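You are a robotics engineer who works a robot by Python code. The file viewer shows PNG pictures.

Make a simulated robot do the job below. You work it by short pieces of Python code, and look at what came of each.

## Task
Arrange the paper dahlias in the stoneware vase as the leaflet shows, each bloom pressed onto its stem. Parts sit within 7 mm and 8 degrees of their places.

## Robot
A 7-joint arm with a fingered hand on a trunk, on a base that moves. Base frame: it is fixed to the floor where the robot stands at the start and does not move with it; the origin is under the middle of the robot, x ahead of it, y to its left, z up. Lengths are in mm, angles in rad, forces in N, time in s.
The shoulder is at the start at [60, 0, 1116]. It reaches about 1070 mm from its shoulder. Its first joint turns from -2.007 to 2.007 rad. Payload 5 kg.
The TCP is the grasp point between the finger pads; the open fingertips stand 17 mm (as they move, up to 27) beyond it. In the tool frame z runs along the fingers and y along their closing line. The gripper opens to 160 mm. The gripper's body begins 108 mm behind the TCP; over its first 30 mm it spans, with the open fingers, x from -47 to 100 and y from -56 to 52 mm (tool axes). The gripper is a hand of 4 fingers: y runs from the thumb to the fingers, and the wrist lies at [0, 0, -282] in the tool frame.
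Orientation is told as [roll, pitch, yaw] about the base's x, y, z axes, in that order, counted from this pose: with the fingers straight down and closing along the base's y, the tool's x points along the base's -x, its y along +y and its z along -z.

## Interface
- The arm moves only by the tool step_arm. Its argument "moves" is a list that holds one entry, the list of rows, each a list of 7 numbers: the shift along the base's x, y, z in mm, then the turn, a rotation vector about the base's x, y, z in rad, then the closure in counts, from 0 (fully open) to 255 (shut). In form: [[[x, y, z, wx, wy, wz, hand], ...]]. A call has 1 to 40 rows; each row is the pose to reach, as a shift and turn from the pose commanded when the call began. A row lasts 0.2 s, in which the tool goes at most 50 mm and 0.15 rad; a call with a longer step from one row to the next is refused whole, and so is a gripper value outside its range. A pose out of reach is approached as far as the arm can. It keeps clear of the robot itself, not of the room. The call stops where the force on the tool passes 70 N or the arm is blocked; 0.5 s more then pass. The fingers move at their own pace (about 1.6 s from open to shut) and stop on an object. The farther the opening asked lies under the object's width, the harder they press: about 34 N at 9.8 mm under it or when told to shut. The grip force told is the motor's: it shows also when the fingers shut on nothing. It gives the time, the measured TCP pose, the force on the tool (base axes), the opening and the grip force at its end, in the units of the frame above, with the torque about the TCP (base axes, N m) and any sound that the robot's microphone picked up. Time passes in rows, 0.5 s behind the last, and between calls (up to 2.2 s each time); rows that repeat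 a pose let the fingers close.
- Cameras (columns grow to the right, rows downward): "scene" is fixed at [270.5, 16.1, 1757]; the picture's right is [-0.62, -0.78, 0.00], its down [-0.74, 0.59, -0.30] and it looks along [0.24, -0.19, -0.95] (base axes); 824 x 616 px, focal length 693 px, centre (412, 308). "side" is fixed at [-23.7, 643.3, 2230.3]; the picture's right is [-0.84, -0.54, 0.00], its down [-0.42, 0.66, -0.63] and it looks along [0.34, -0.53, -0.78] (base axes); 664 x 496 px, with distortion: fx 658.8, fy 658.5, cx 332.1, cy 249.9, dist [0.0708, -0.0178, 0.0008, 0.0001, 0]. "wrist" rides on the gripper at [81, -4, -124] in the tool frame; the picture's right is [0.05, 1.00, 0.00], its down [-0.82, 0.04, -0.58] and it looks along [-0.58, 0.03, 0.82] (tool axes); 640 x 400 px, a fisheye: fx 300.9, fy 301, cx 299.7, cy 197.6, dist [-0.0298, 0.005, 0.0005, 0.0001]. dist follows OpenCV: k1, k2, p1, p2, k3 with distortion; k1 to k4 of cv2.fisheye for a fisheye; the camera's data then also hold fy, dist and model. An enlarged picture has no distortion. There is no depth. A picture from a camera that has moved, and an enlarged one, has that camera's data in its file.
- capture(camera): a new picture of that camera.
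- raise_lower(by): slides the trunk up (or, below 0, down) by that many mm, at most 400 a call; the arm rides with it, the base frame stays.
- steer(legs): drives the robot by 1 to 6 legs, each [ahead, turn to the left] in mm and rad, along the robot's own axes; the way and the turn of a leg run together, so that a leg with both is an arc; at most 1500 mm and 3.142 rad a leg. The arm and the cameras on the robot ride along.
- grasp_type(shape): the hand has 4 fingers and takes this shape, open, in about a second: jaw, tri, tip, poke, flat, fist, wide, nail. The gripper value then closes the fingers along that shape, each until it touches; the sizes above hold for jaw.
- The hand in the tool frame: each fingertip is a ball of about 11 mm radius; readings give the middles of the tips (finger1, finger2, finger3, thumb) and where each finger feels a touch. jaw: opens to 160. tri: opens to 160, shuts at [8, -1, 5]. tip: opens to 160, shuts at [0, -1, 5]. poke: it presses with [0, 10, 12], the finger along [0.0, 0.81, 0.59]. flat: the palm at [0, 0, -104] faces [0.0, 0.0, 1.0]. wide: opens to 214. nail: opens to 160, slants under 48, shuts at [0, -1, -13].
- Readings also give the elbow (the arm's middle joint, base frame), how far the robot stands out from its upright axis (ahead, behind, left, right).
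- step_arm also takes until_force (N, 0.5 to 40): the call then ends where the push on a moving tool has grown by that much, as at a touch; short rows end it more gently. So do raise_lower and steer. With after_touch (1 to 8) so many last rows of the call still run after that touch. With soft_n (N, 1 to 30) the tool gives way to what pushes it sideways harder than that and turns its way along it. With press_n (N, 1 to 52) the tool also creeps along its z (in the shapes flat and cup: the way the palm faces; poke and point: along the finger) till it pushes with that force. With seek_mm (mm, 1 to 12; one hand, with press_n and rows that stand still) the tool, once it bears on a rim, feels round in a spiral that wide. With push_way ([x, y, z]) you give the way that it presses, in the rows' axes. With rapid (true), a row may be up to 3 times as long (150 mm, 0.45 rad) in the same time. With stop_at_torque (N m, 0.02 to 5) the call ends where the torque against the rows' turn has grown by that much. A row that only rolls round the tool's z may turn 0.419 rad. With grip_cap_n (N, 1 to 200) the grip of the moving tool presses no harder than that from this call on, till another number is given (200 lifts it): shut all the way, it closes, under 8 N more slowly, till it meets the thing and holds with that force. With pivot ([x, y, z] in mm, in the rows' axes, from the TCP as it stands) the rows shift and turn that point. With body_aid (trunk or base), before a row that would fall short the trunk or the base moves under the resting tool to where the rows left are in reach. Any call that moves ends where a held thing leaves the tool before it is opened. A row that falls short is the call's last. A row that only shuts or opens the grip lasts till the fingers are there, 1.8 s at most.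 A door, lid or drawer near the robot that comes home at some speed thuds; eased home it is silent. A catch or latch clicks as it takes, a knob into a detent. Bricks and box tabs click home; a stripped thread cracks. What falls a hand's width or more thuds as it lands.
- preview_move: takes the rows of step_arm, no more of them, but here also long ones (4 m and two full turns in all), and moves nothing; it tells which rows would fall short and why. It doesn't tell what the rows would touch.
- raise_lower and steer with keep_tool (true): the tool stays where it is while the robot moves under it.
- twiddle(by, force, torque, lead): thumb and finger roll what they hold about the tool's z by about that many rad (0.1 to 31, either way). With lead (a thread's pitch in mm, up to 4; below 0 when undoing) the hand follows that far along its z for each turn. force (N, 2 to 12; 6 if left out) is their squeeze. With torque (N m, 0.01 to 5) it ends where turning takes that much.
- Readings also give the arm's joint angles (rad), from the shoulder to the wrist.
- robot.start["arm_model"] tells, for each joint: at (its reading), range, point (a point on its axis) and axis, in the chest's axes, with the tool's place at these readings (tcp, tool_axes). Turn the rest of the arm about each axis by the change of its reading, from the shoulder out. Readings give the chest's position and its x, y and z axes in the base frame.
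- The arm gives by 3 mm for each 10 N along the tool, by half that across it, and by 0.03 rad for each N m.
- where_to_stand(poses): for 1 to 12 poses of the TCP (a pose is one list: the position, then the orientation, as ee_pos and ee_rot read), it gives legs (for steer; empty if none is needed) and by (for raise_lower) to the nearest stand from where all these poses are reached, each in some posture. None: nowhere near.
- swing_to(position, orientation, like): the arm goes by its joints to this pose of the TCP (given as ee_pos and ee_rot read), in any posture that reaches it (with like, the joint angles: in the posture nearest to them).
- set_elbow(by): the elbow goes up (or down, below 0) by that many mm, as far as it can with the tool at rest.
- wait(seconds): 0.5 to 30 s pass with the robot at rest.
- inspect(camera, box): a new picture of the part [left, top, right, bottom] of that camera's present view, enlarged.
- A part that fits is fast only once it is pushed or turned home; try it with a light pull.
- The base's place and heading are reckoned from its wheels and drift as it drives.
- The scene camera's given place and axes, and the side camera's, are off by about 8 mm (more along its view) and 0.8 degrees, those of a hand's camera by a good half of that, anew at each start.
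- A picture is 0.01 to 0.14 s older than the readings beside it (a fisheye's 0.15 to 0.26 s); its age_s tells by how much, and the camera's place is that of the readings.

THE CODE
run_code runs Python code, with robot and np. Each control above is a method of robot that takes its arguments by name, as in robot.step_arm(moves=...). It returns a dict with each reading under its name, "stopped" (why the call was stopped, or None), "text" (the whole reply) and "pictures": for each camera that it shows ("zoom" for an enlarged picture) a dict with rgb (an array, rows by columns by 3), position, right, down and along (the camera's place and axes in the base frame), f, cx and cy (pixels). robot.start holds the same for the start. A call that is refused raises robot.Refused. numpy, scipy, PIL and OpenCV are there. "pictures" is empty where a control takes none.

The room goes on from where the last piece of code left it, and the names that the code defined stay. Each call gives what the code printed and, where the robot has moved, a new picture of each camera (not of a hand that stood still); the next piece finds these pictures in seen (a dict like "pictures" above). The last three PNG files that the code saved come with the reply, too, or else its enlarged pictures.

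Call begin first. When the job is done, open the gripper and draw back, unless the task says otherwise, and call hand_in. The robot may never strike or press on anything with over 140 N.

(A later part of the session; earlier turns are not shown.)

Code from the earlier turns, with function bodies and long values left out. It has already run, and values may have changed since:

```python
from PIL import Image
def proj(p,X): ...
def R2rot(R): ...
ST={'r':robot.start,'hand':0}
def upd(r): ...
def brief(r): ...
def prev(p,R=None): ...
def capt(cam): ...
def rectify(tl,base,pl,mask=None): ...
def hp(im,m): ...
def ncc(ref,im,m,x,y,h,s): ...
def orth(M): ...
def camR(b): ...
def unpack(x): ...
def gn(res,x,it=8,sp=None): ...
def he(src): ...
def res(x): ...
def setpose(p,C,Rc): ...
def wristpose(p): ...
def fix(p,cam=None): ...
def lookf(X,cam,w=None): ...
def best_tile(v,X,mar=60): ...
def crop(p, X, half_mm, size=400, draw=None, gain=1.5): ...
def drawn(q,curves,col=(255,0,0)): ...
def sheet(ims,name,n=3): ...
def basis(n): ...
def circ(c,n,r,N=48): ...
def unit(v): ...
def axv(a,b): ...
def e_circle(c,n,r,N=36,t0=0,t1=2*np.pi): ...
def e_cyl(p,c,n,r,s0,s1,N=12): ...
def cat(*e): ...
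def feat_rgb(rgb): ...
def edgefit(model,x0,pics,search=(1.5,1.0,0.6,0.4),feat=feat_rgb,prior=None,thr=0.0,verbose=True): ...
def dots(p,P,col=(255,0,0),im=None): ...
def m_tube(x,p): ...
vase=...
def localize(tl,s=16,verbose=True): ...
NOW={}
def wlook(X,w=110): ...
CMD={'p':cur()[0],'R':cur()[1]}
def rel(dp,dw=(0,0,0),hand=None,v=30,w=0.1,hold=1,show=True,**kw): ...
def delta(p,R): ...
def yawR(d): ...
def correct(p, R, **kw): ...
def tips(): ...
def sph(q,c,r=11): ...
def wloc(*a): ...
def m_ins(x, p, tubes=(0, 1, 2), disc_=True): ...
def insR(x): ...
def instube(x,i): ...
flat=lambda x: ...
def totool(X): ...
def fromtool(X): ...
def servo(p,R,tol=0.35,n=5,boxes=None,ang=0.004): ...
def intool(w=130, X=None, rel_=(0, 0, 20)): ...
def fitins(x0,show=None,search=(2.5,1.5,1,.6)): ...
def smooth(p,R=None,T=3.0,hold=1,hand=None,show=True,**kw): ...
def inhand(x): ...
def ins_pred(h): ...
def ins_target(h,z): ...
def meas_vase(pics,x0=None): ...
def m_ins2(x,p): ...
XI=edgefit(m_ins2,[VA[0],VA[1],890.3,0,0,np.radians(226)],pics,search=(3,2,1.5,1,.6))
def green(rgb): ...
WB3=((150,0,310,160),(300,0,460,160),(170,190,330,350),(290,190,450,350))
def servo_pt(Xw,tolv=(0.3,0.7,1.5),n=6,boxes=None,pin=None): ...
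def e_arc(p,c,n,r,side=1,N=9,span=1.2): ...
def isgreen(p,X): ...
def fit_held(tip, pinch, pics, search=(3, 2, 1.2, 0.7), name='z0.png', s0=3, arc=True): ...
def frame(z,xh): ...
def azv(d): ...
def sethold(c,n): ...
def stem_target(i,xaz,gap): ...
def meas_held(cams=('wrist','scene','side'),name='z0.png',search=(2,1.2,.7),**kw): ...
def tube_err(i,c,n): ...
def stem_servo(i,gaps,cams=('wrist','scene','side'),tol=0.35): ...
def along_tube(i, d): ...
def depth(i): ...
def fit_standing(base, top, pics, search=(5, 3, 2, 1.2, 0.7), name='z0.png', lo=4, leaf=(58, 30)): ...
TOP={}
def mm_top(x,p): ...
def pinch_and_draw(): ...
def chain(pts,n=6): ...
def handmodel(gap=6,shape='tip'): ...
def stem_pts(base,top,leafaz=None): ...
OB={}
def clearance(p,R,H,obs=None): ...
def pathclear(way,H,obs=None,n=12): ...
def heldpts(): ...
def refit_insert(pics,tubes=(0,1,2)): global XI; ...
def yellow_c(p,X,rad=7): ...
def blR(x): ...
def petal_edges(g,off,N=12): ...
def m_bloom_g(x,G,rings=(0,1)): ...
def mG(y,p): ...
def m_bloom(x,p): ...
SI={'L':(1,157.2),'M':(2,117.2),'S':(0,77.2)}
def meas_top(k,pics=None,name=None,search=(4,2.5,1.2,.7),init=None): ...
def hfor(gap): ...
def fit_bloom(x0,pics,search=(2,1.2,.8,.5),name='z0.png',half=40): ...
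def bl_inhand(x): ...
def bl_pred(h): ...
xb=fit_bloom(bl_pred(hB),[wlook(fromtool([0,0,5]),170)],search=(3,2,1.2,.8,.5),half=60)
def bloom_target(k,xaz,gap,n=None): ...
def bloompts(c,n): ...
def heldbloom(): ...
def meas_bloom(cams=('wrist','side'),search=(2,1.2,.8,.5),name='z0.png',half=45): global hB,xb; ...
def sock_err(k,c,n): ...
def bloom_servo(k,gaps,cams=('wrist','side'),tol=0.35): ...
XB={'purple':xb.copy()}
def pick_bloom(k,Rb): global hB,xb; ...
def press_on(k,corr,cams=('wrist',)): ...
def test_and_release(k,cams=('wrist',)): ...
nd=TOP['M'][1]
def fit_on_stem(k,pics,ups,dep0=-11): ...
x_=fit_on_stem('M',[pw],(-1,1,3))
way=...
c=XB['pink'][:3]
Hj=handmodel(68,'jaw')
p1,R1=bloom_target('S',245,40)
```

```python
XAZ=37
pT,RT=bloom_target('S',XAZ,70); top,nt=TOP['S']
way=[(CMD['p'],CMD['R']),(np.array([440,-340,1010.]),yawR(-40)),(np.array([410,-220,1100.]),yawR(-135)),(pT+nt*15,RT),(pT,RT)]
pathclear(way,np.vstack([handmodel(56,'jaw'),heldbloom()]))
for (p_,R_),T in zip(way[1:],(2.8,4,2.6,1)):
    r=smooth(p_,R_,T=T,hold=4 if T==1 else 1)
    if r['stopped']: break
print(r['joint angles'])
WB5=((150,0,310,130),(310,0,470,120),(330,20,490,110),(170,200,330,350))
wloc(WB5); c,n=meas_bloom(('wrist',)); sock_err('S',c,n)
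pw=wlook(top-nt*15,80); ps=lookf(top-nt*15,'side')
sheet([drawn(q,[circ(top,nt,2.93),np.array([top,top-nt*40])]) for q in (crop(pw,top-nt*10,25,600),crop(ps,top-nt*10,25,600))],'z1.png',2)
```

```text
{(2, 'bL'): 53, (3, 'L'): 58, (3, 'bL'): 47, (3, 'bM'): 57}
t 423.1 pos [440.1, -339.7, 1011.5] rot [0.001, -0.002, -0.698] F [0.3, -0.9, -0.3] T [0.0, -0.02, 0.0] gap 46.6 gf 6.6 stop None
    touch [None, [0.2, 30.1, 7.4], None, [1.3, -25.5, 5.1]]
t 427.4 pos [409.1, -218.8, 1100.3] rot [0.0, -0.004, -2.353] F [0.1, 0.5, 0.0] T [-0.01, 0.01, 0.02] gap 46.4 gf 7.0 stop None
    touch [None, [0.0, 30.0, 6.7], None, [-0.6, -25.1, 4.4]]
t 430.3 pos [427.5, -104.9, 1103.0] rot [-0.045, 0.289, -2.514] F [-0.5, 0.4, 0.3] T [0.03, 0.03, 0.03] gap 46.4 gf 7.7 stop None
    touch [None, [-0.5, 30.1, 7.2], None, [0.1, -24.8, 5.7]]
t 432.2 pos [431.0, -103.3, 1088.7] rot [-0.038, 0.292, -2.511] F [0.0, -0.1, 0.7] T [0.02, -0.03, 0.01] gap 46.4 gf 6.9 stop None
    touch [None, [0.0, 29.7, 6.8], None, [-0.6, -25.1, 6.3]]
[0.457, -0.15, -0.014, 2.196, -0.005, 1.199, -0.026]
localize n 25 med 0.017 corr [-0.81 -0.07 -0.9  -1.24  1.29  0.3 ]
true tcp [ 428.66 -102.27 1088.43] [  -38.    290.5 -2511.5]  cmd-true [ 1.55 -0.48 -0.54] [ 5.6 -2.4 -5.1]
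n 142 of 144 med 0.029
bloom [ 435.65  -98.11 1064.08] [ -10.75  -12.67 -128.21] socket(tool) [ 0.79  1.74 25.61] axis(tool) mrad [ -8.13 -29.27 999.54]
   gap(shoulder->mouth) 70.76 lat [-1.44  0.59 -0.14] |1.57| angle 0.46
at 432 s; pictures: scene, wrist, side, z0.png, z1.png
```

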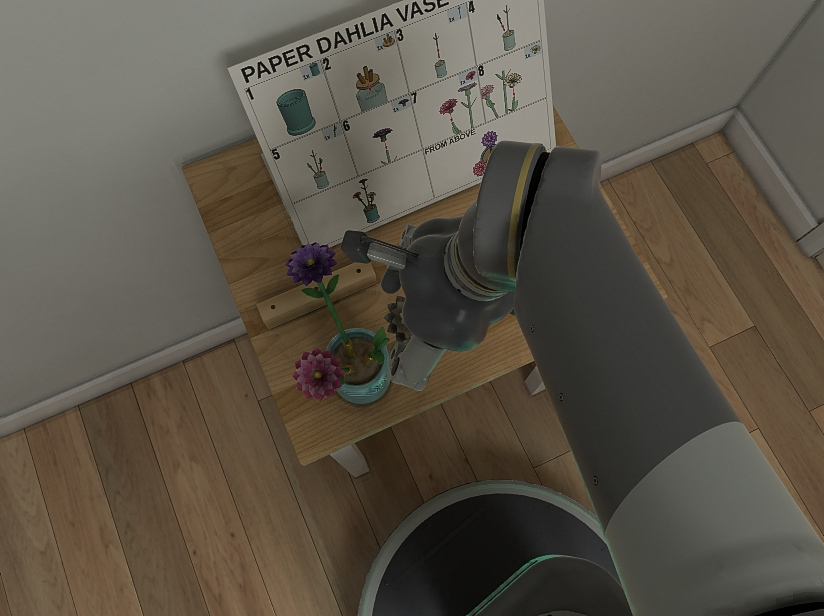

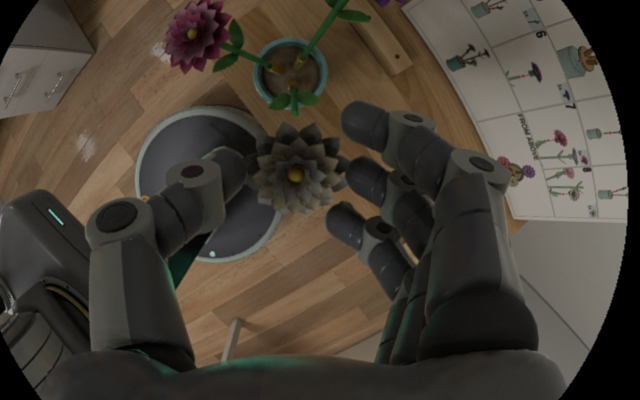

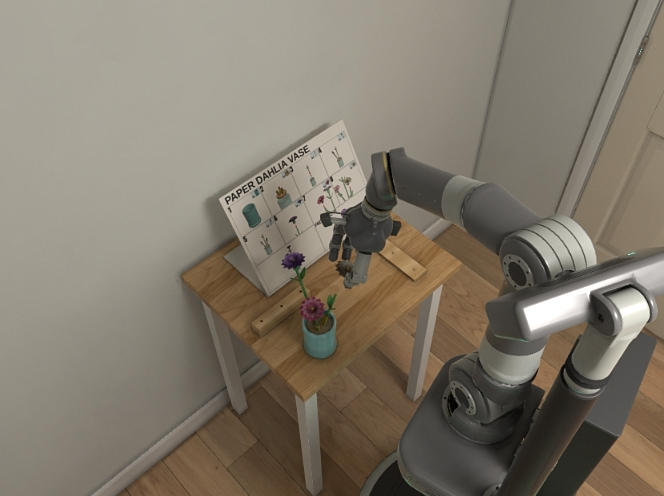

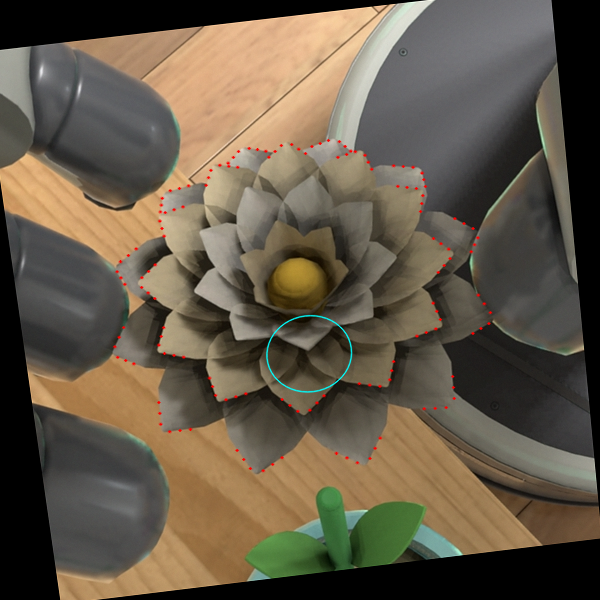

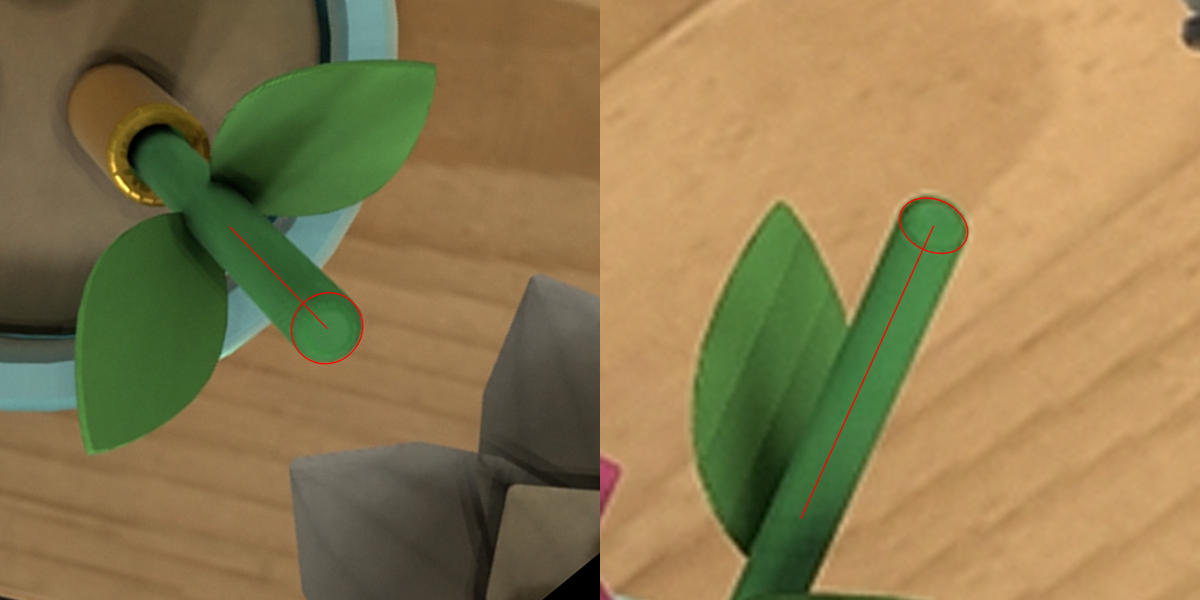

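```python
WB5=((190,0,350,130),(330,0,470,120),(450,20,560,130),(480,110,590,220))
pT,RT=bloom_target('S',XAZ,18)
r=smooth(pT,RT,T=2,hold=4); wloc(WB5)
def bloom_servo(k,gaps,cams=('wrist',),tol=0.5,gain=0.7):
    for gp in gaps+[None]:
        c,n=meas_bloom(cams); gap,lat,nt=sock_err(k,c,n)
        if abs(gap-gaps[-1])<1.3 and np.linalg.norm(lat)<tol: return True
        if gp is None: return False
        rel(-gain*lat+(gp-gap)*nt,v=4,hold=4,show=False); wloc(WB5)
ok=bloom_servo('S',[9,4,4,4,4,4]); print(ok)
c,n=xb[:3],blR(xb)[:,2]
q=crop(lookf(top,'side'),top+nt*12,50,700); Image.fromarray(dots(q,m_bloom(xb,q)[0],im=drawn(q,[circ(top,nt,2.93),circ(c,n,7),np.array([top,top-nt*30])],(0,255,255)))).save('z1.png')
```

```text
t 435.3 pos [440.3, -90.6, 1037.7] rot [-0.052, 0.297, -2.522] F [0.9, 0.1, -0.4] T [-0.02, 0.02, -0.01] gap 46.4 gf 6.8 stop None
    touch [None, [-0.7, 29.9, 7.0], None, [0.0, -25.1, 6.5]]
localize n 60 med 0.012 corr [-1.68  0.34  0.08  1.54 10.29  3.48]
true tcp [ 439.32  -91.09 1038.19] [  -41.6   298.6 -2520.6]  cmd-true [ 0.58 -0.06 -0.11] [1.2 4.  4.1]
n 141 of 144 med 0.022
bloom [ 446.46  -86.79 1013.89] [ -11.09  -13.03 -128.69] socket(tool) [ 0.79  1.73 25.62] axis(tool) mrad [ -8.39 -29.82 999.52]
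   gap(shoulder->mouth) 18.20 lat [-0.43  0.05 -0.07] |0.44| angle 0.26
localize n 55 med 0.011 corr [-0.92  0.67 -0.28 -0.22  1.76  1.15]
true tcp [ 441.68  -88.66 1029.07] [  -50.    296.2 -2523.1]  cmd-true [-0.34 -0.38  0.37] [-5.2 -6.6  0. ]
n 142 of 144 med 0.02
bloom [ 448.67  -84.24 1004.76] [ -10.72  -13.32 -128.76] socket(tool) [ 0.8   1.73 25.61] axis(tool) mrad [ -8.29 -29.73 999.52]
   gap(shoulder->mouth) 8.48 lat [-0.03  0.41  0.09] |0.42| angle 0.22
localize n 54 med 0.011 corr [-0.38  0.46 -0.69 -0.21  2.49  1.25]
true tcp [ 442.41  -89.22 1024.78] [  -50.    296.2 -2523. ]  cmd-true [ 0.14  1.28 -0.06] [-0.  0. -0.]
n 142 of 144 med 0.022
bloom [ 449.39  -84.8  1000.45] [ -10.72  -13.31 -128.76] socket(tool) [ 0.79  1.73 25.62] axis(tool) mrad [ -8.46 -29.68 999.52]
   gap(shoulder->mouth) 4.35 lat [-0.08 -1.08 -0.27] |1.12| angle 0.22
localize n 55 med 0.011 corr [-1.63  0.4  -0.14 -1.12  1.07  1.27]
true tcp [ 442.3   -87.75 1023.62] [  -49.9   296.3 -2523. ]  cmd-true [ 0.24 -0.63  1.02] [ 0.   0.1 -0. ]
n 142 of 144 med 0.022
bloom [449.28 -83.34 999.28] [ -10.72  -13.3  -128.75] socket(tool) [ 0.79  1.74 25.62] axis(tool) mrad [ -8.49 -29.6  999.53]
   gap(shoulder->mouth) 2.93 lat [-0.46  0.06 -0.08] |0.47| angle 0.21
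True
at 439 s; pictures: scene, wrist, side, z0.png, z1.png
```

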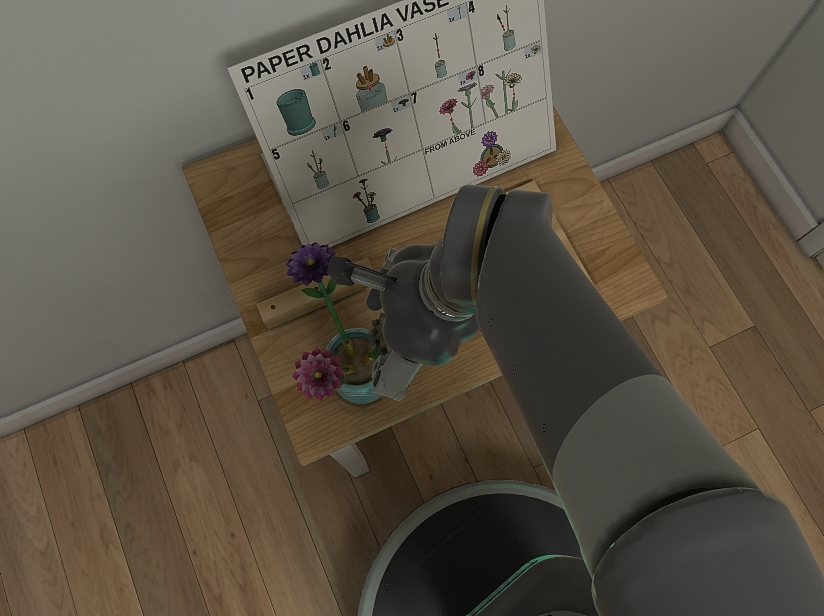

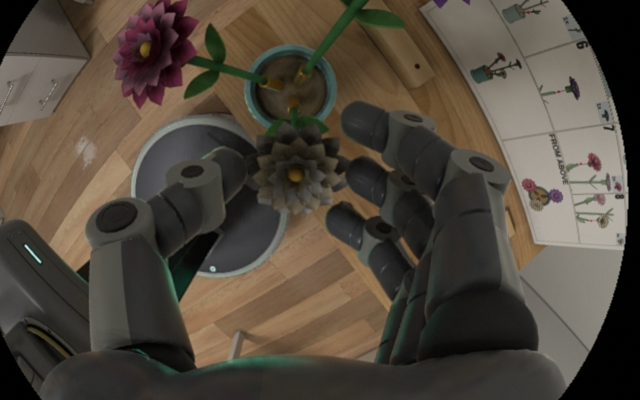

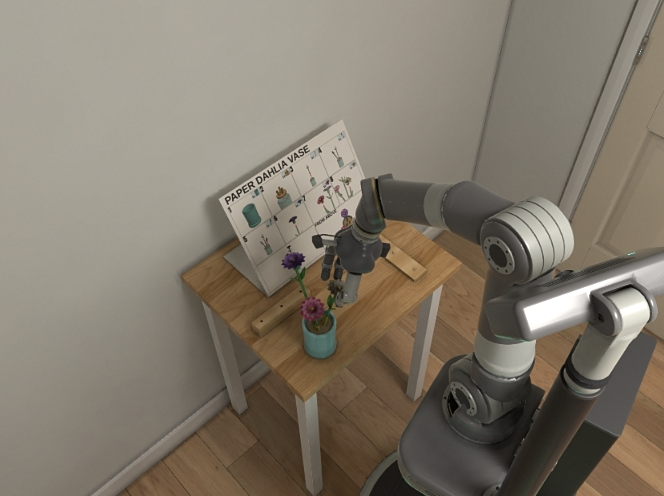

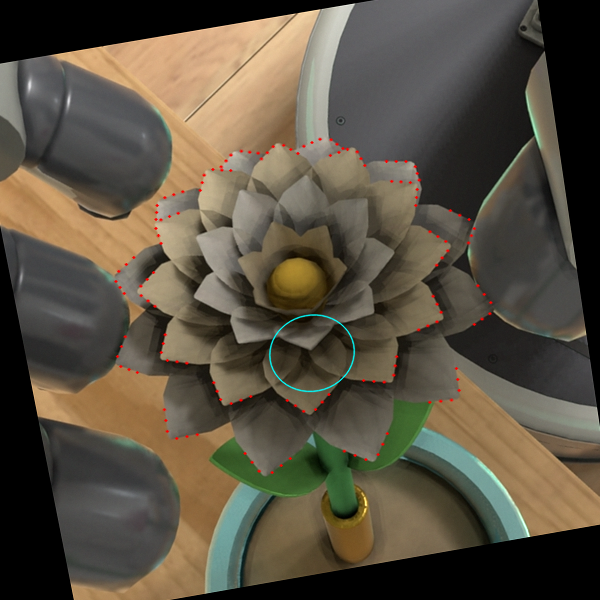

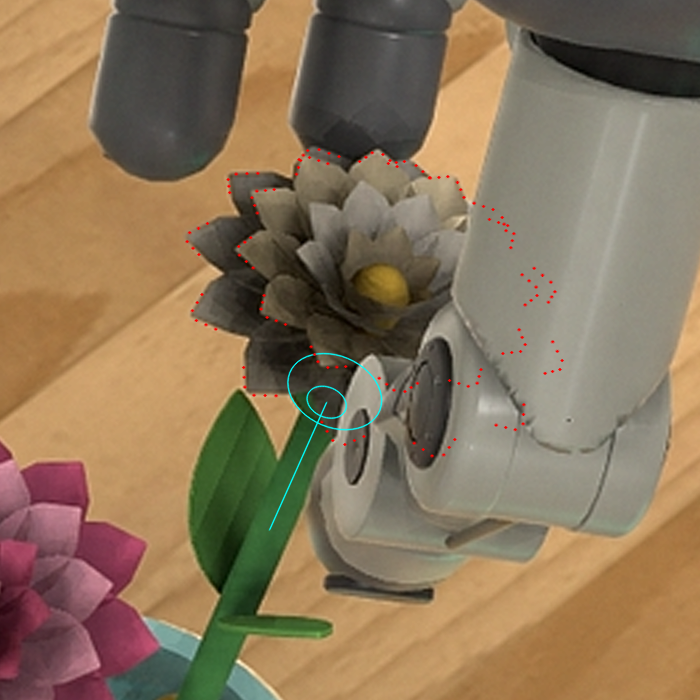

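```python
r=press_on('S',[0.35,0.0,0.1])
```

```text
t 442.5 pos [446.6, -86.2, 1015.9] rot [-0.053, 0.297, -2.522] F [-0.1, -0.5, -0.8] T [0.01, 0.04, 0.01] gap 46.4 gf 6.9 stop None
    touch [None, [0.5, 30.1, 7.4], None, [-0.1, -25.0, 6.0]]
localize n 53 med 0.013 corr [-1.23  0.58 -0.47 -0.69  0.87  2.08]
true tcp [ 444.58  -85.82 1015.98] [  -50.4   296.1 -2523.3]  cmd-true [-0.26  0.09 -0.87] [-0.3 -0.4  0.1]
n 140 of 144 med 0.023
bloom [451.55 -81.4  991.64] [ -10.69  -13.32 -128.77] socket(tool) [ 0.78  1.73 25.64] axis(tool) mrad [ -8.57 -29.72 999.52]
   gap(shoulder->mouth) -5.24 lat [0.29 0.16 0.09] |0.34| angle 0.24
t 445.5 pos [448.8, -83.6, 1010.5] rot [-0.05, 0.297, -2.524] F [-0.3, -0.1, 1.9] T [0.01, -0.04, 0.02] gap 46.5 gf 6.5 stop stopped in row 13: the force on the tool changed by as much as was asked; the commanded pose now lies on the row's line, as far along as the tool got
    touch [None, [0.1, 29.9, 7.0], None, [0.4, -25.2, 5.4]]
    heard snap
localize n 49 med 0.01 corr [-1.18  0.32  0.2  -0.76  0.49  0.8 ]
true tcp [ 446.04  -83.68 1010.81] [  -49.7   296.4 -2523.2]  cmd-true [ 2.76  0.08 -0.31] [ 0.6 -0.4 -0.7]
n 139 of 144 med 0.024
bloom [452.76 -79.6  986.68] [ -10.19  -12.54 -128.8 ] socket(tool) [ 0.46  1.82 25.3 ] axis(tool) mrad [-23.95 -24.6  999.41]
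   gap(shoulder->mouth) -10.61 lat [0.49 0.75 0.27] |0.93| angle 0.87
at 446 s; pictures: scene, wrist, side, z0.png
```

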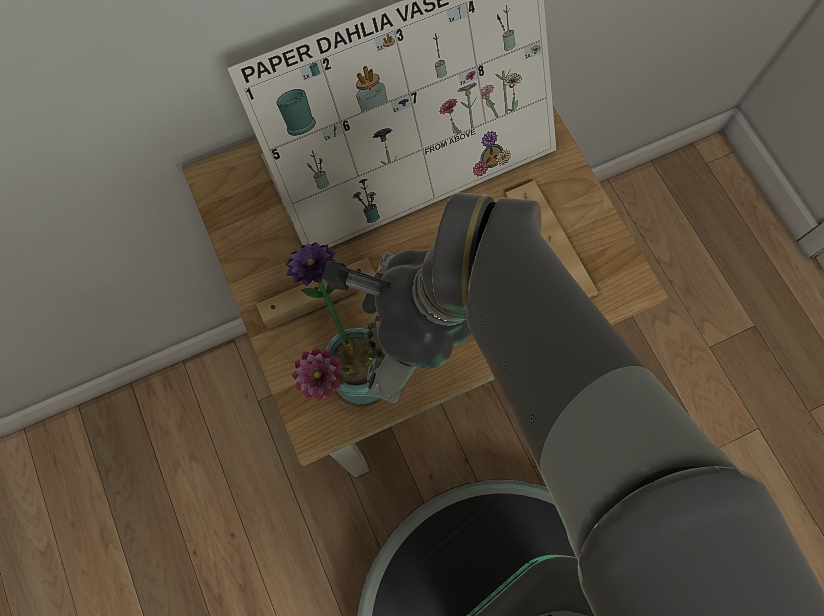

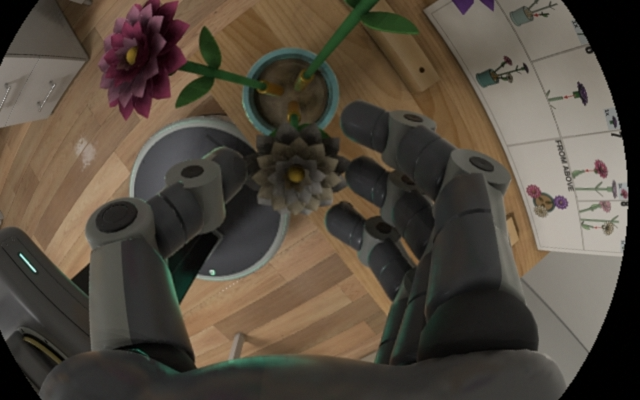

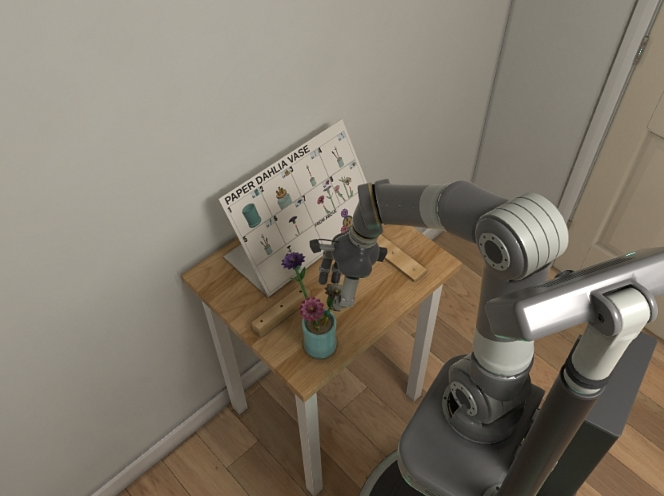

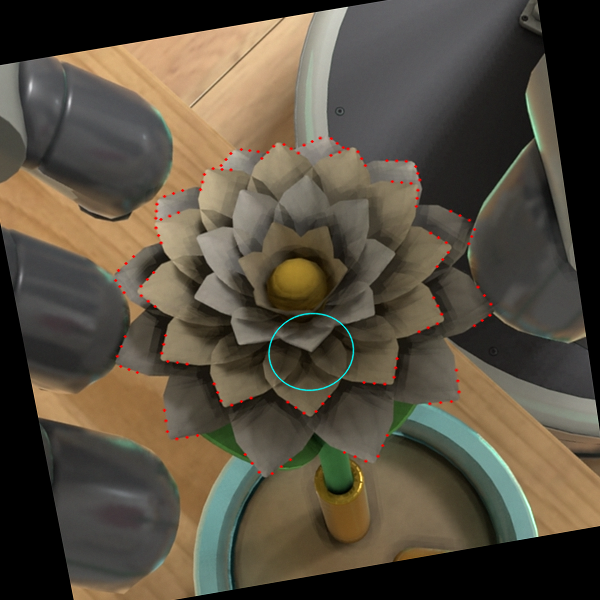

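```python
top,nt=TOP['S']
a=crop(lookf(top-nt*30,'side'),top-nt*30,45,600)
r=rel(4.5*nt,v=1,hold=4,until_force=9)
wloc(WB5); c,n=meas_bloom(('wrist',),name=None); gap,_,_=sock_err('S',c,n)
b=crop(lookf(top-nt*30,'side'),top-nt*30,45,600)
r=rel((-10.6-gap)*nt,v=0.6,hold=2,until_force=2)
wloc(WB5); c,n=meas_bloom(('wrist',),name=None); gap,_,_=sock_err('S',c,n)
r=rel([0,0,0],hand=hfor(60),hold=2); r=rel([0,0,0],hand=hfor(70),hold=2); print(r['fingertips'])
wloc(WB5); c,n=meas_bloom(('wrist',),name='z1.png',search=(3,2,1.2,.8,.5)); gap,_,_=sock_err('S',c,n)
sheet([a['rgb'],b['rgb'],(a['rgb']//2+b['rgb']//2)],'z0.png',3)
```

```text
t 447.5 pos [446.7, -82.9, 1014.1] rot [-0.05, 0.297, -2.524] F [0.5, -0.4, -0.3] T [-0.01, -0.02, -0.01] gap 46.5 gf 7.2 stop None
    touch [None, [-0.2, 30.8, 7.4], None, [0.5, -25.1, 5.8]]
localize n 52 med 0.012 corr [-1.45 -0.54 -0.41 -0.56  0.55  0.24]
true tcp [ 444.94  -84.52 1013.75] [  -49.8   296.2 -2523.1]  cmd-true [ 0.26 -0.18  1.36] [ 0.  -0.2 -0.1]
n 140 of 144 med 0.023
bloom [451.74 -80.33 989.44] [ -10.34  -12.72 -128.78] socket(tool) [ 0.53  1.8  25.52] axis(tool) mrad [-19.87 -25.43 999.48]
   gap(shoulder->mouth) -7.62 lat [0.03 0.69 0.17] |0.71| angle 0.64
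t 449.1 pos [446.7, -84.7, 1010.8] rot [-0.05, 0.297, -2.524] F [0.2, -0.2, -0.9] T [-0.01, -0.02, 0.0] gap 46.5 gf 6.6 stop None
    touch [None, [0.2, 29.7, 7.4], None, [-0.2, -25.6, 5.9]]
localize n 50 med 0.01 corr [-1.08  0.14 -0.05 -1.35  0.38  0.15]
true tcp [ 445.79  -83.75 1011.43] [  -49.8   296.  -2522.8]  cmd-true [-0.29 -0.1  -0.53] [ 0.2 -0.1 -0.2]
n 140 of 144 med 0.025
bloom [452.53 -79.61 987.1 ] [ -10.18  -12.58 -128.78] socket(tool) [ 0.46  1.8  25.52] axis(tool) mrad [-23.19 -25.14 999.41]
   gap(shoulder->mouth) -10.17 lat [0.35 0.84 0.27] |0.94| angle 0.85
t 450.7 pos [446.7, -84.7, 1010.9] rot [-0.05, 0.297, -2.524] F [-0.9, 0.6, -1.0] T [0.0, 0.0, -0.02] gap 59.8 gf 0.1 stop None
t 451.7 pos [446.7, -84.7, 1010.9] rot [-0.05, 0.297, -2.524] F [0.0, 0.4, 0.3] T [-0.01, -0.02, 0.0] gap 69.3 gf 0.1 stop None
[[30.3, 44.6, 6.0], [-0.6, 46.8, 6.8], [-29.4, 45.2, 5.3], [0.5, -47.7, 3.8]]
localize n 48 med 0.011 corr [-1.09  0.11 -0.11 -1.17  0.3   0.24]
true tcp [ 445.74  -83.74 1011.46] [  -49.9   296.2 -2523. ]  cmd-true [ 0.05 -0.01 -0.03] [-0.2  0.1  0.1]
n 142 of 144 med 0.018
bloom [452.1  -80.16 986.58] [ -10.46  -12.99 -128.86] socket(tool) [-0.32  2.06 25.84] axis(tool) mrad [-15.46 -27.96 999.49]
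   gap(shoulder->mouth) -10.46 lat [-0.13  0.21  0.02] |0.25| angle 0.40
at 452 s; pictures: scene, wrist, side, z1.png, z0.png
```

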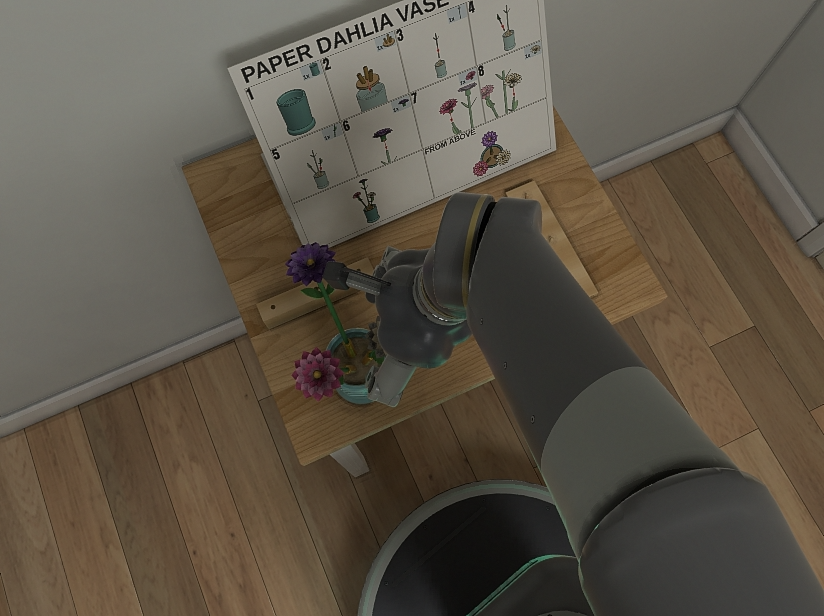

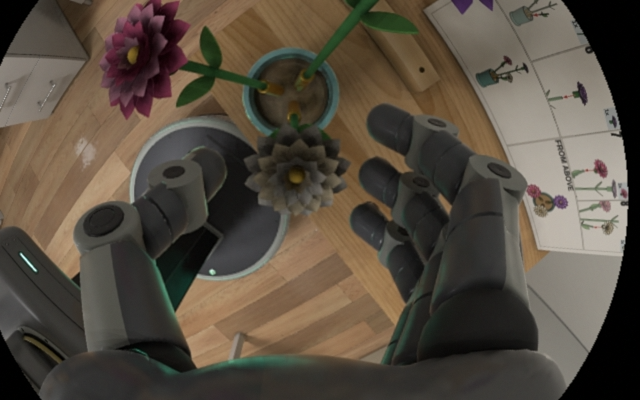

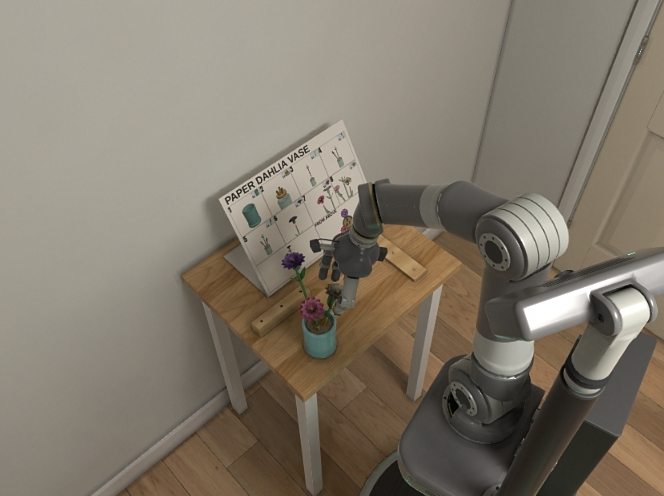

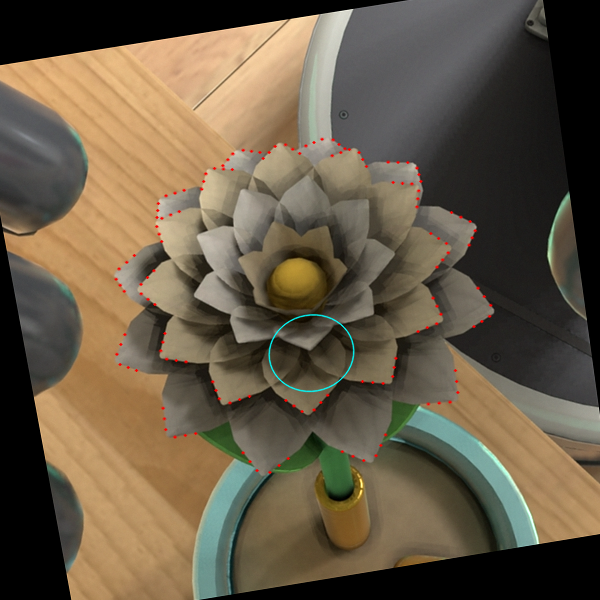

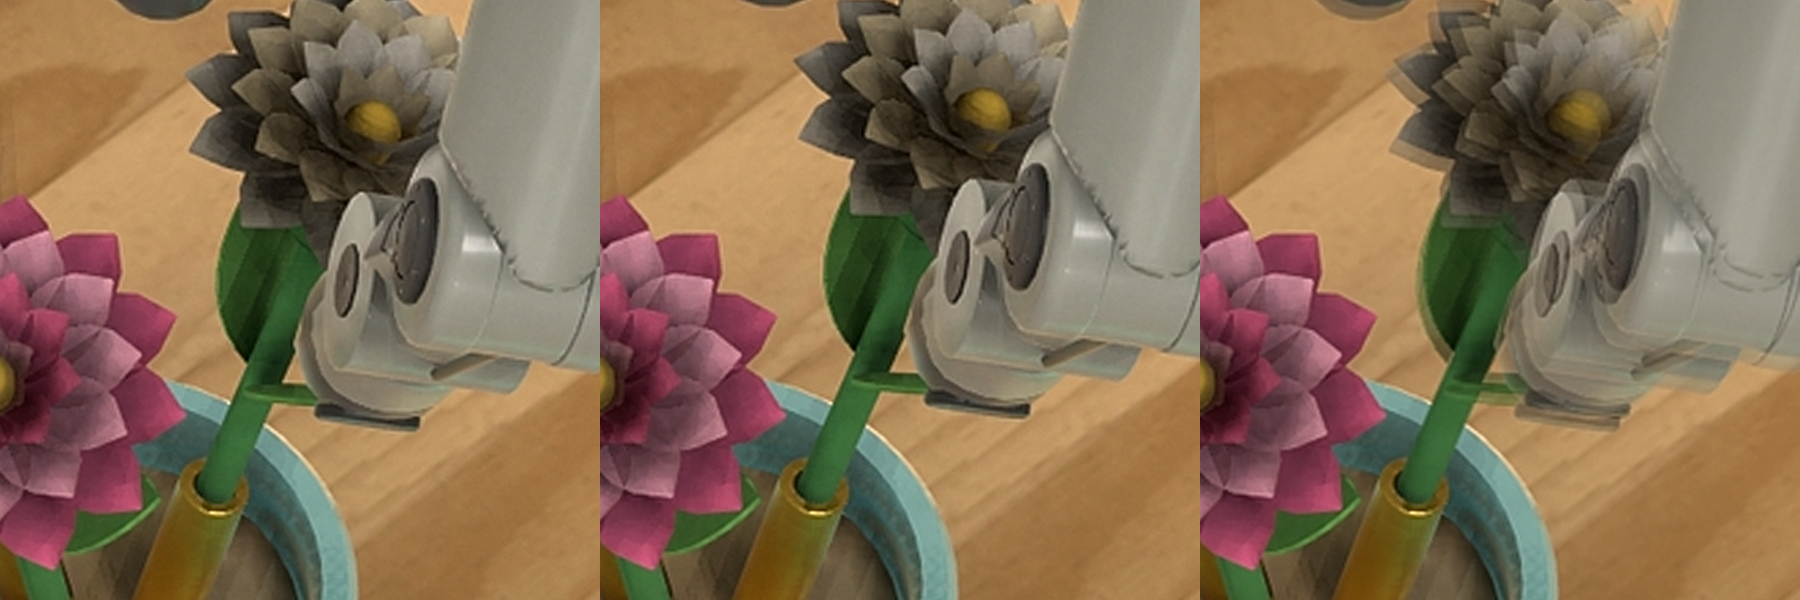

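```python
XB['white']=xb.copy()
r=rel(80*nt,v=7,hold=1)
r=smooth([380,-250,1120],yawR(-110),T=2.6)
r=smooth([330,-380,1080],yawR(10),T=3.4,hand=0,grip_cap_n=200,hold=3)
r=upd(robot.wait(seconds=5)); brief(r)
refit_insert([lookf(XI[:3]+[0,0,20],'scene'),lookf(XI[:3]+[0,0,20],'side')],tubes=(1,2))
for k,s in(('purple','L'),('pink','M'),('white','S')):
    c=XB[k][:3]; XB[k]=fit_bloom(XB[k],[lookf(c+[0,0,12],'scene'),lookf(c+[0,0,12],'side')],name=None)
    m,nt_=instube(XI,SI[s][0]); d=XB[k][:3]-m; n=blR(XB[k])[:,2]; al=d@nt_
    print('  ',k,'socket above tube mouth %.1f (nominal %.0f)'%(al,SI[s][1]+0.8-12),'off tube axis %.1f'%np.linalg.norm(d-al*nt_),'at head %.1f'%np.linalg.norm(np.cross(d+n*20,nt_)),'angle %.1f'%np.degrees(np.arccos(n@nt_)))
VA2=meas_vase([lookf(XI[:3]+[0,0,12],'scene'),lookf(XI[:3]+[0,0,12],'side')]); print('vase',VA2,'moved',np.linalg.norm(VA2-vase[:2]),'insert off centre',np.linalg.norm(XI[:2]-VA2))
cc=np.array([*VA2,965.])
pw=fix(capt('wrist')); u,v=proj(pw,cc)[0]; print(u,v)
sheet([crop(lookf(cc,'scene',260),cc,150,700,gain=1.3)['rgb'],crop(lookf(cc,'side',190),cc,150,700,gain=1.2)['rgb']],'z0.png',2)
```

```text
t 454.5 pos [432.1, -100.8, 1088.5] rot [-0.05, 0.297, -2.524] F [0.2, 0.0, 0.3] T [0.0, 0.03, -0.02] gap 69.4 gf 0.0 stop None
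t 457.4 pos [380.4, -250.1, 1120.7] rot [-0.002, 0.008, -1.915] F [0.9, 0.3, -0.2] T [-0.01, 0.0, 0.02] gap 69.4 gf 0.0 stop None
t 463.1 pos [331.7, -380.5, 1080.7] rot [0.001, 0.001, 0.171] F [-0.3, -0.1, 0.2] T [0.03, 0.02, 0.01] gap 159.6 gf 0.0 stop None
t 468.1 pos [331.8, -380.4, 1080.7] rot [0.001, 0.001, 0.171] F [0.0, -0.8, -0.4] T [0.0, -0.02, 0.0] gap 159.6 gf 0.1 stop None
n 119 of 160 med 0.137
insert [476.99 -49.15 890.28] [ -0.     0.   232.88] shift [ 0.08  0.07 -0.02]
n 266 of 288 med 0.049
bloom [ 539.44  -58.27 1063.04] [ 16.8   -2.62 -43.13] socket(tool) [102.19  32.41 -24.38] axis(tool) mrad [-479.36 -161.42  862.64]
   purple socket above tube mouth 146.3 (nominal 146) off tube axis 5.3 at head 6.0 angle 2.1
n 287 of 288 med 0.034
bloom [ 457.71   -1.3  1024.63] [-6.12 15.72 -6.75] socket(tool) [ 58.9  -59.94   7.2 ] axis(tool) mrad [-347.22  325.6   879.45]
   pink socket above tube mouth 106.2 (nominal 106) off tube axis 4.0 at head 4.7 angle 1.9
n 284 of 288 med 0.029
bloom [452.15 -80.24 986.65] [ -10.37  -12.98 -128.87] socket(tool) [-0.31  2.15 25.78] axis(tool) mrad [-16.75 -28.72 999.45]
   white socket above tube mouth 66.5 (nominal 66) off tube axis 2.6 at head 3.1 angle 1.7
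n 90 of 144 med 0.125
vase [477.02 -49.96] moved 2.871940661097865 insert off centre 0.8098152797819482
491.8869548333088 264.31973211633874
at 468 s; pictures: scene, wrist, side, z0.png
```

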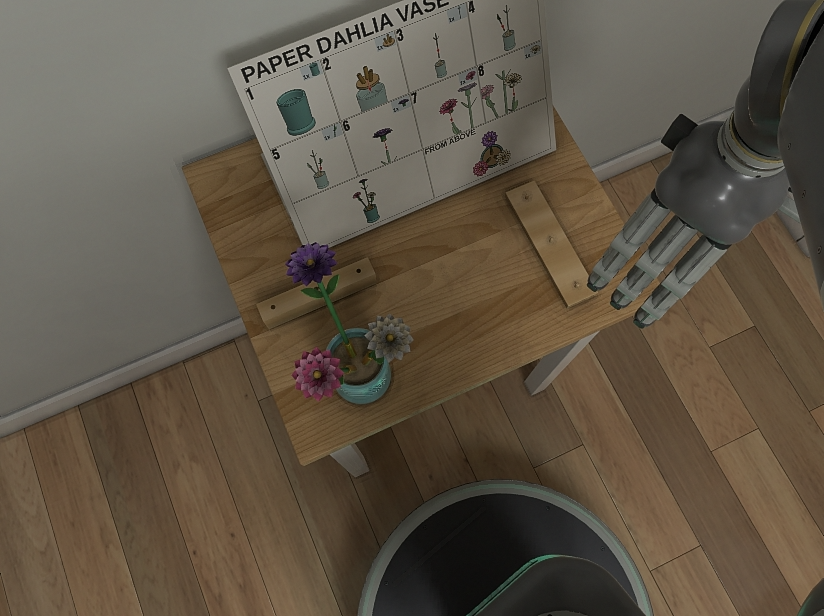

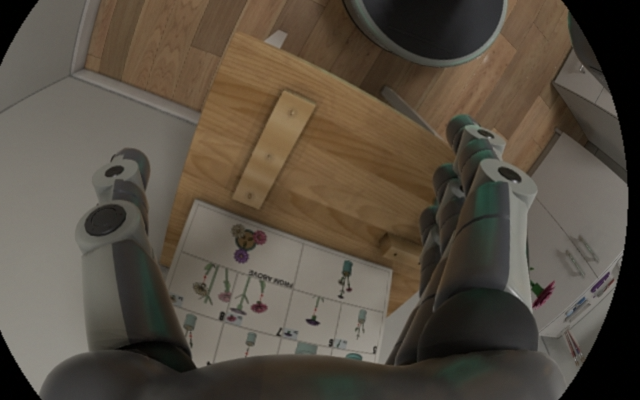

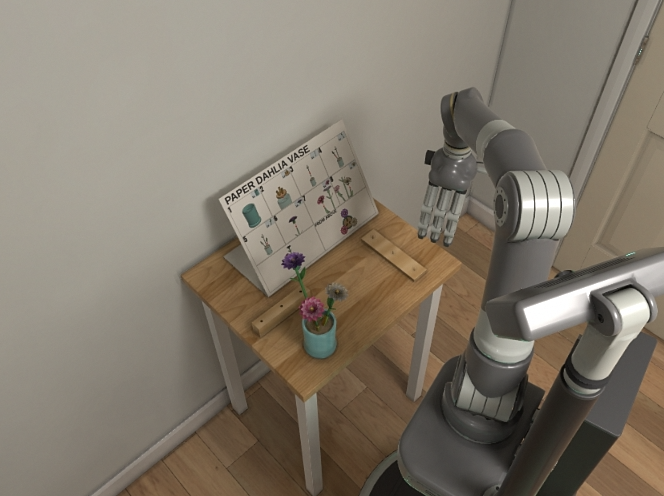

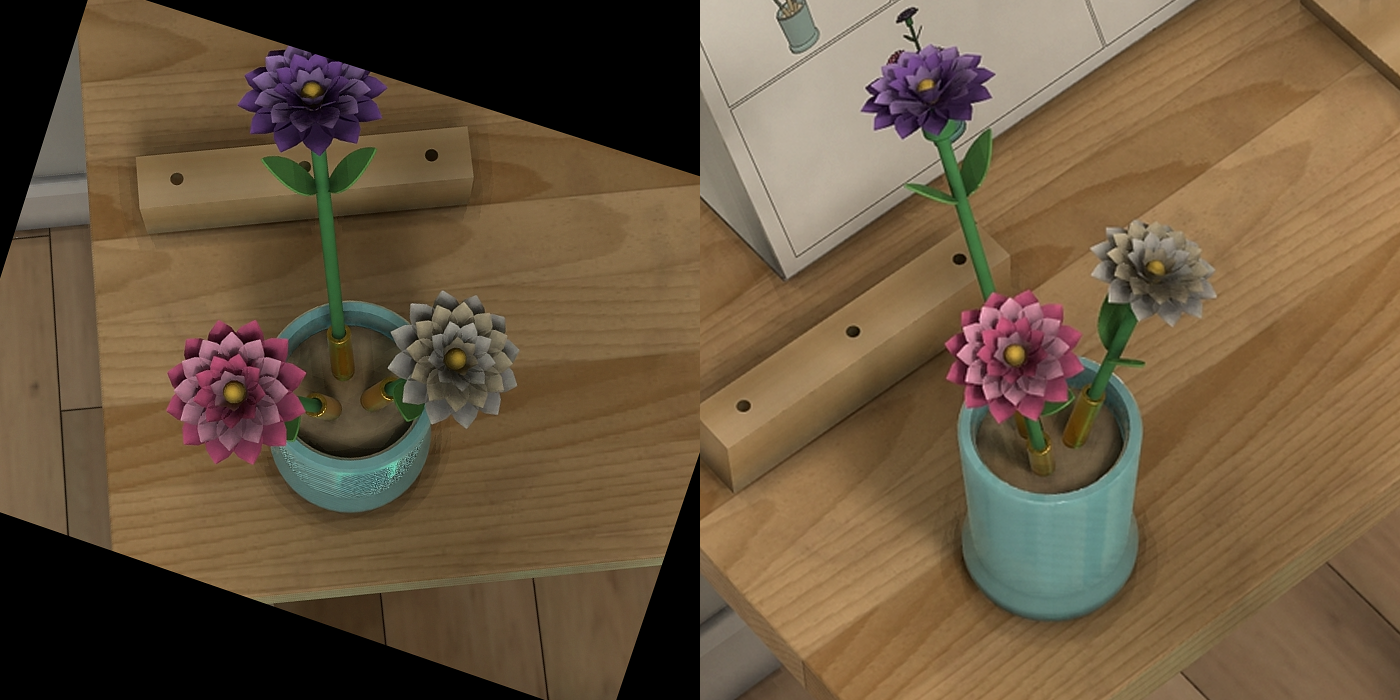

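```python
r = robot.wait(seconds=1.0)
print(r["text"])
from PIL import Image
for c in ["scene","side","wrist"]:
    p = robot.capture(camera=c)["pictures"][c]
    Image.fromarray(np.asarray(p["rgb"]).astype(np.uint8)).save(f"final_{c}.png")
```

```text
time_s: 469.1
ee_pos: [331.8, -380.4, 1080.7]
ee_rot: [0.001, 0.001, 0.171]
force: [-0.3, 1.0, -0.2]
mean force: [0.07, -0.03, 0.14]
torque: [-0.01, 0.01, 0.01]
finger_gap: 159.6
grasp_force: 0.1
shape: jaw
fingertips: [[30.2, 89.8, 6.6], [0.2, 90.5, 5.6], [-30.3, 90.7, 6.2], [-0.4, -92.7, 4.3]]
joint angles: [1.337, 0.154, 0.426, 1.861, -0.452, 1.347, -3.009]
elbow: [95.0, -91.2, 1491.8]
trunk travel left (down, up): [-723.0, 267.0]
robot x, y, heading: [-2.0, -1.2, 0.005]
stands out: [395.0, 302.0, 345.0, 490.0]
chest position: [-0.1, 0.1, 1114.0]
chest axes: [[1.0, 0.0, 0.0], [0.0, 1.0, 0.0001], [0.0, -0.0001, 1.0]]
at 469 s; pictures: scene, wrist, side, final_scene.png, final_side.png, final_wrist.png
```

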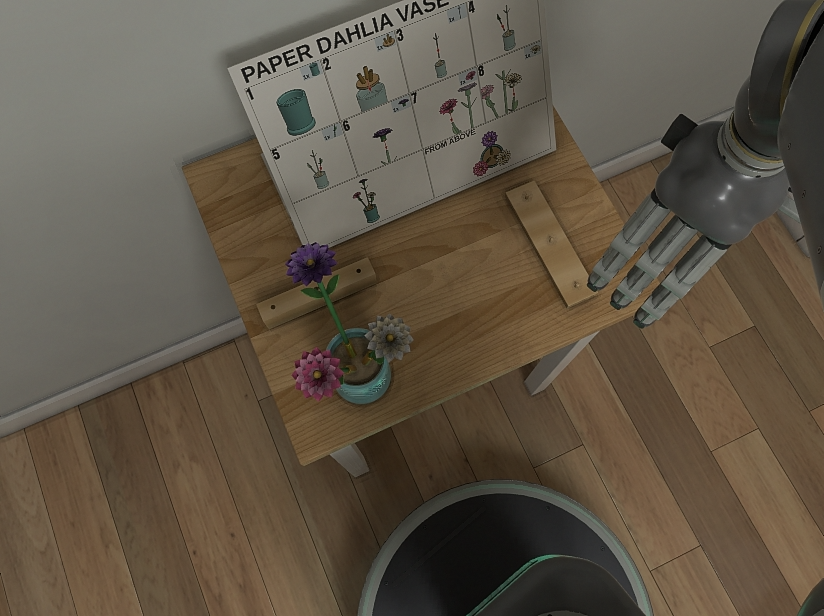

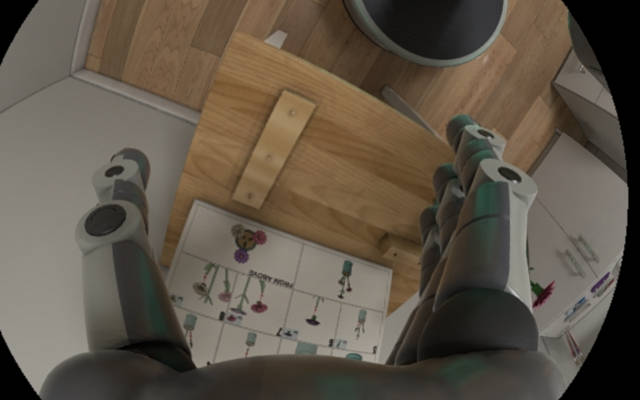

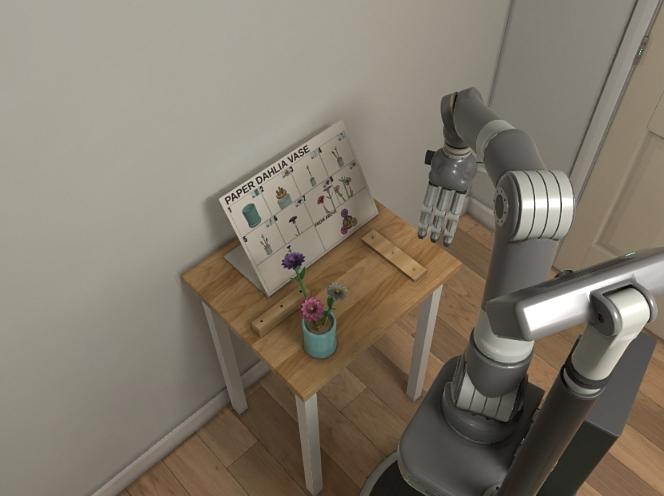

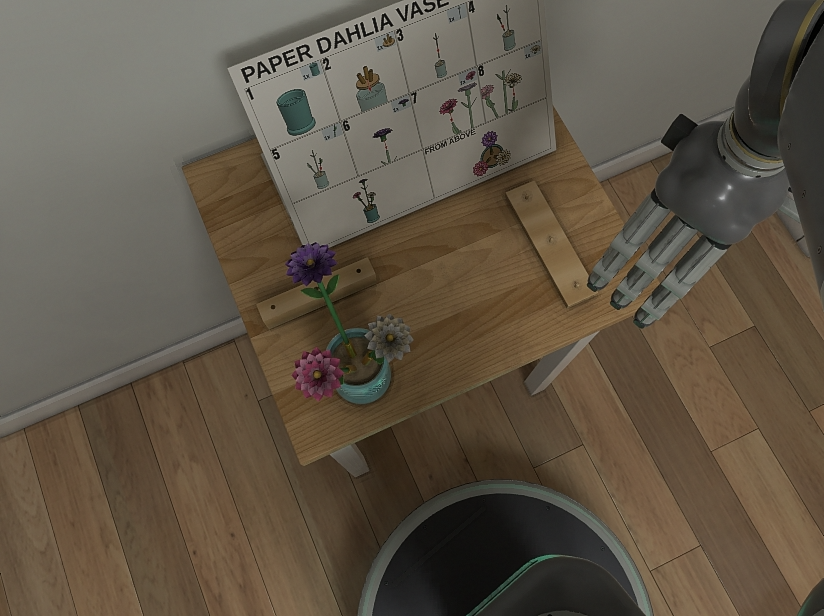

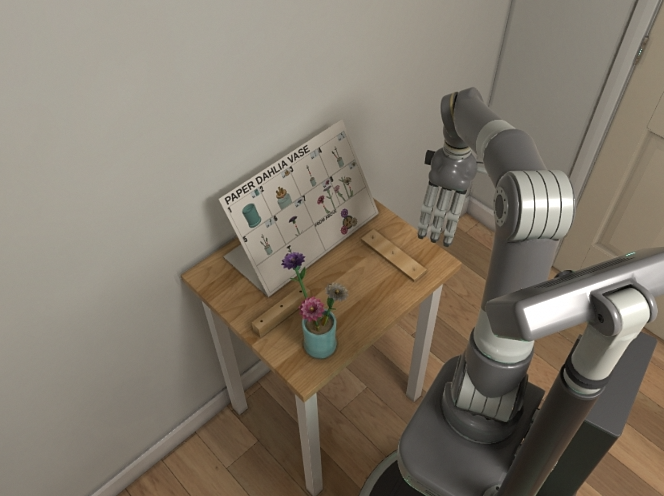

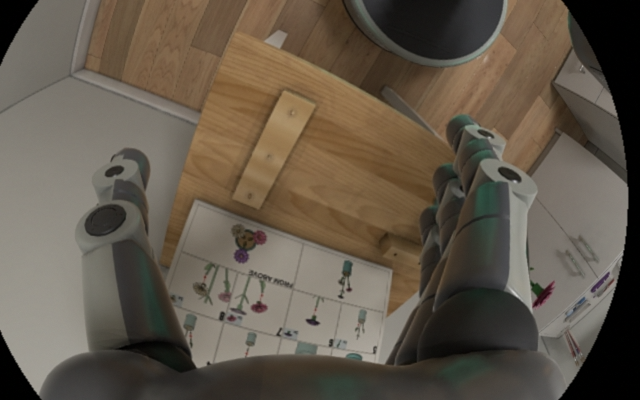

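Request:
hand_in()

```text
Handed in.
```

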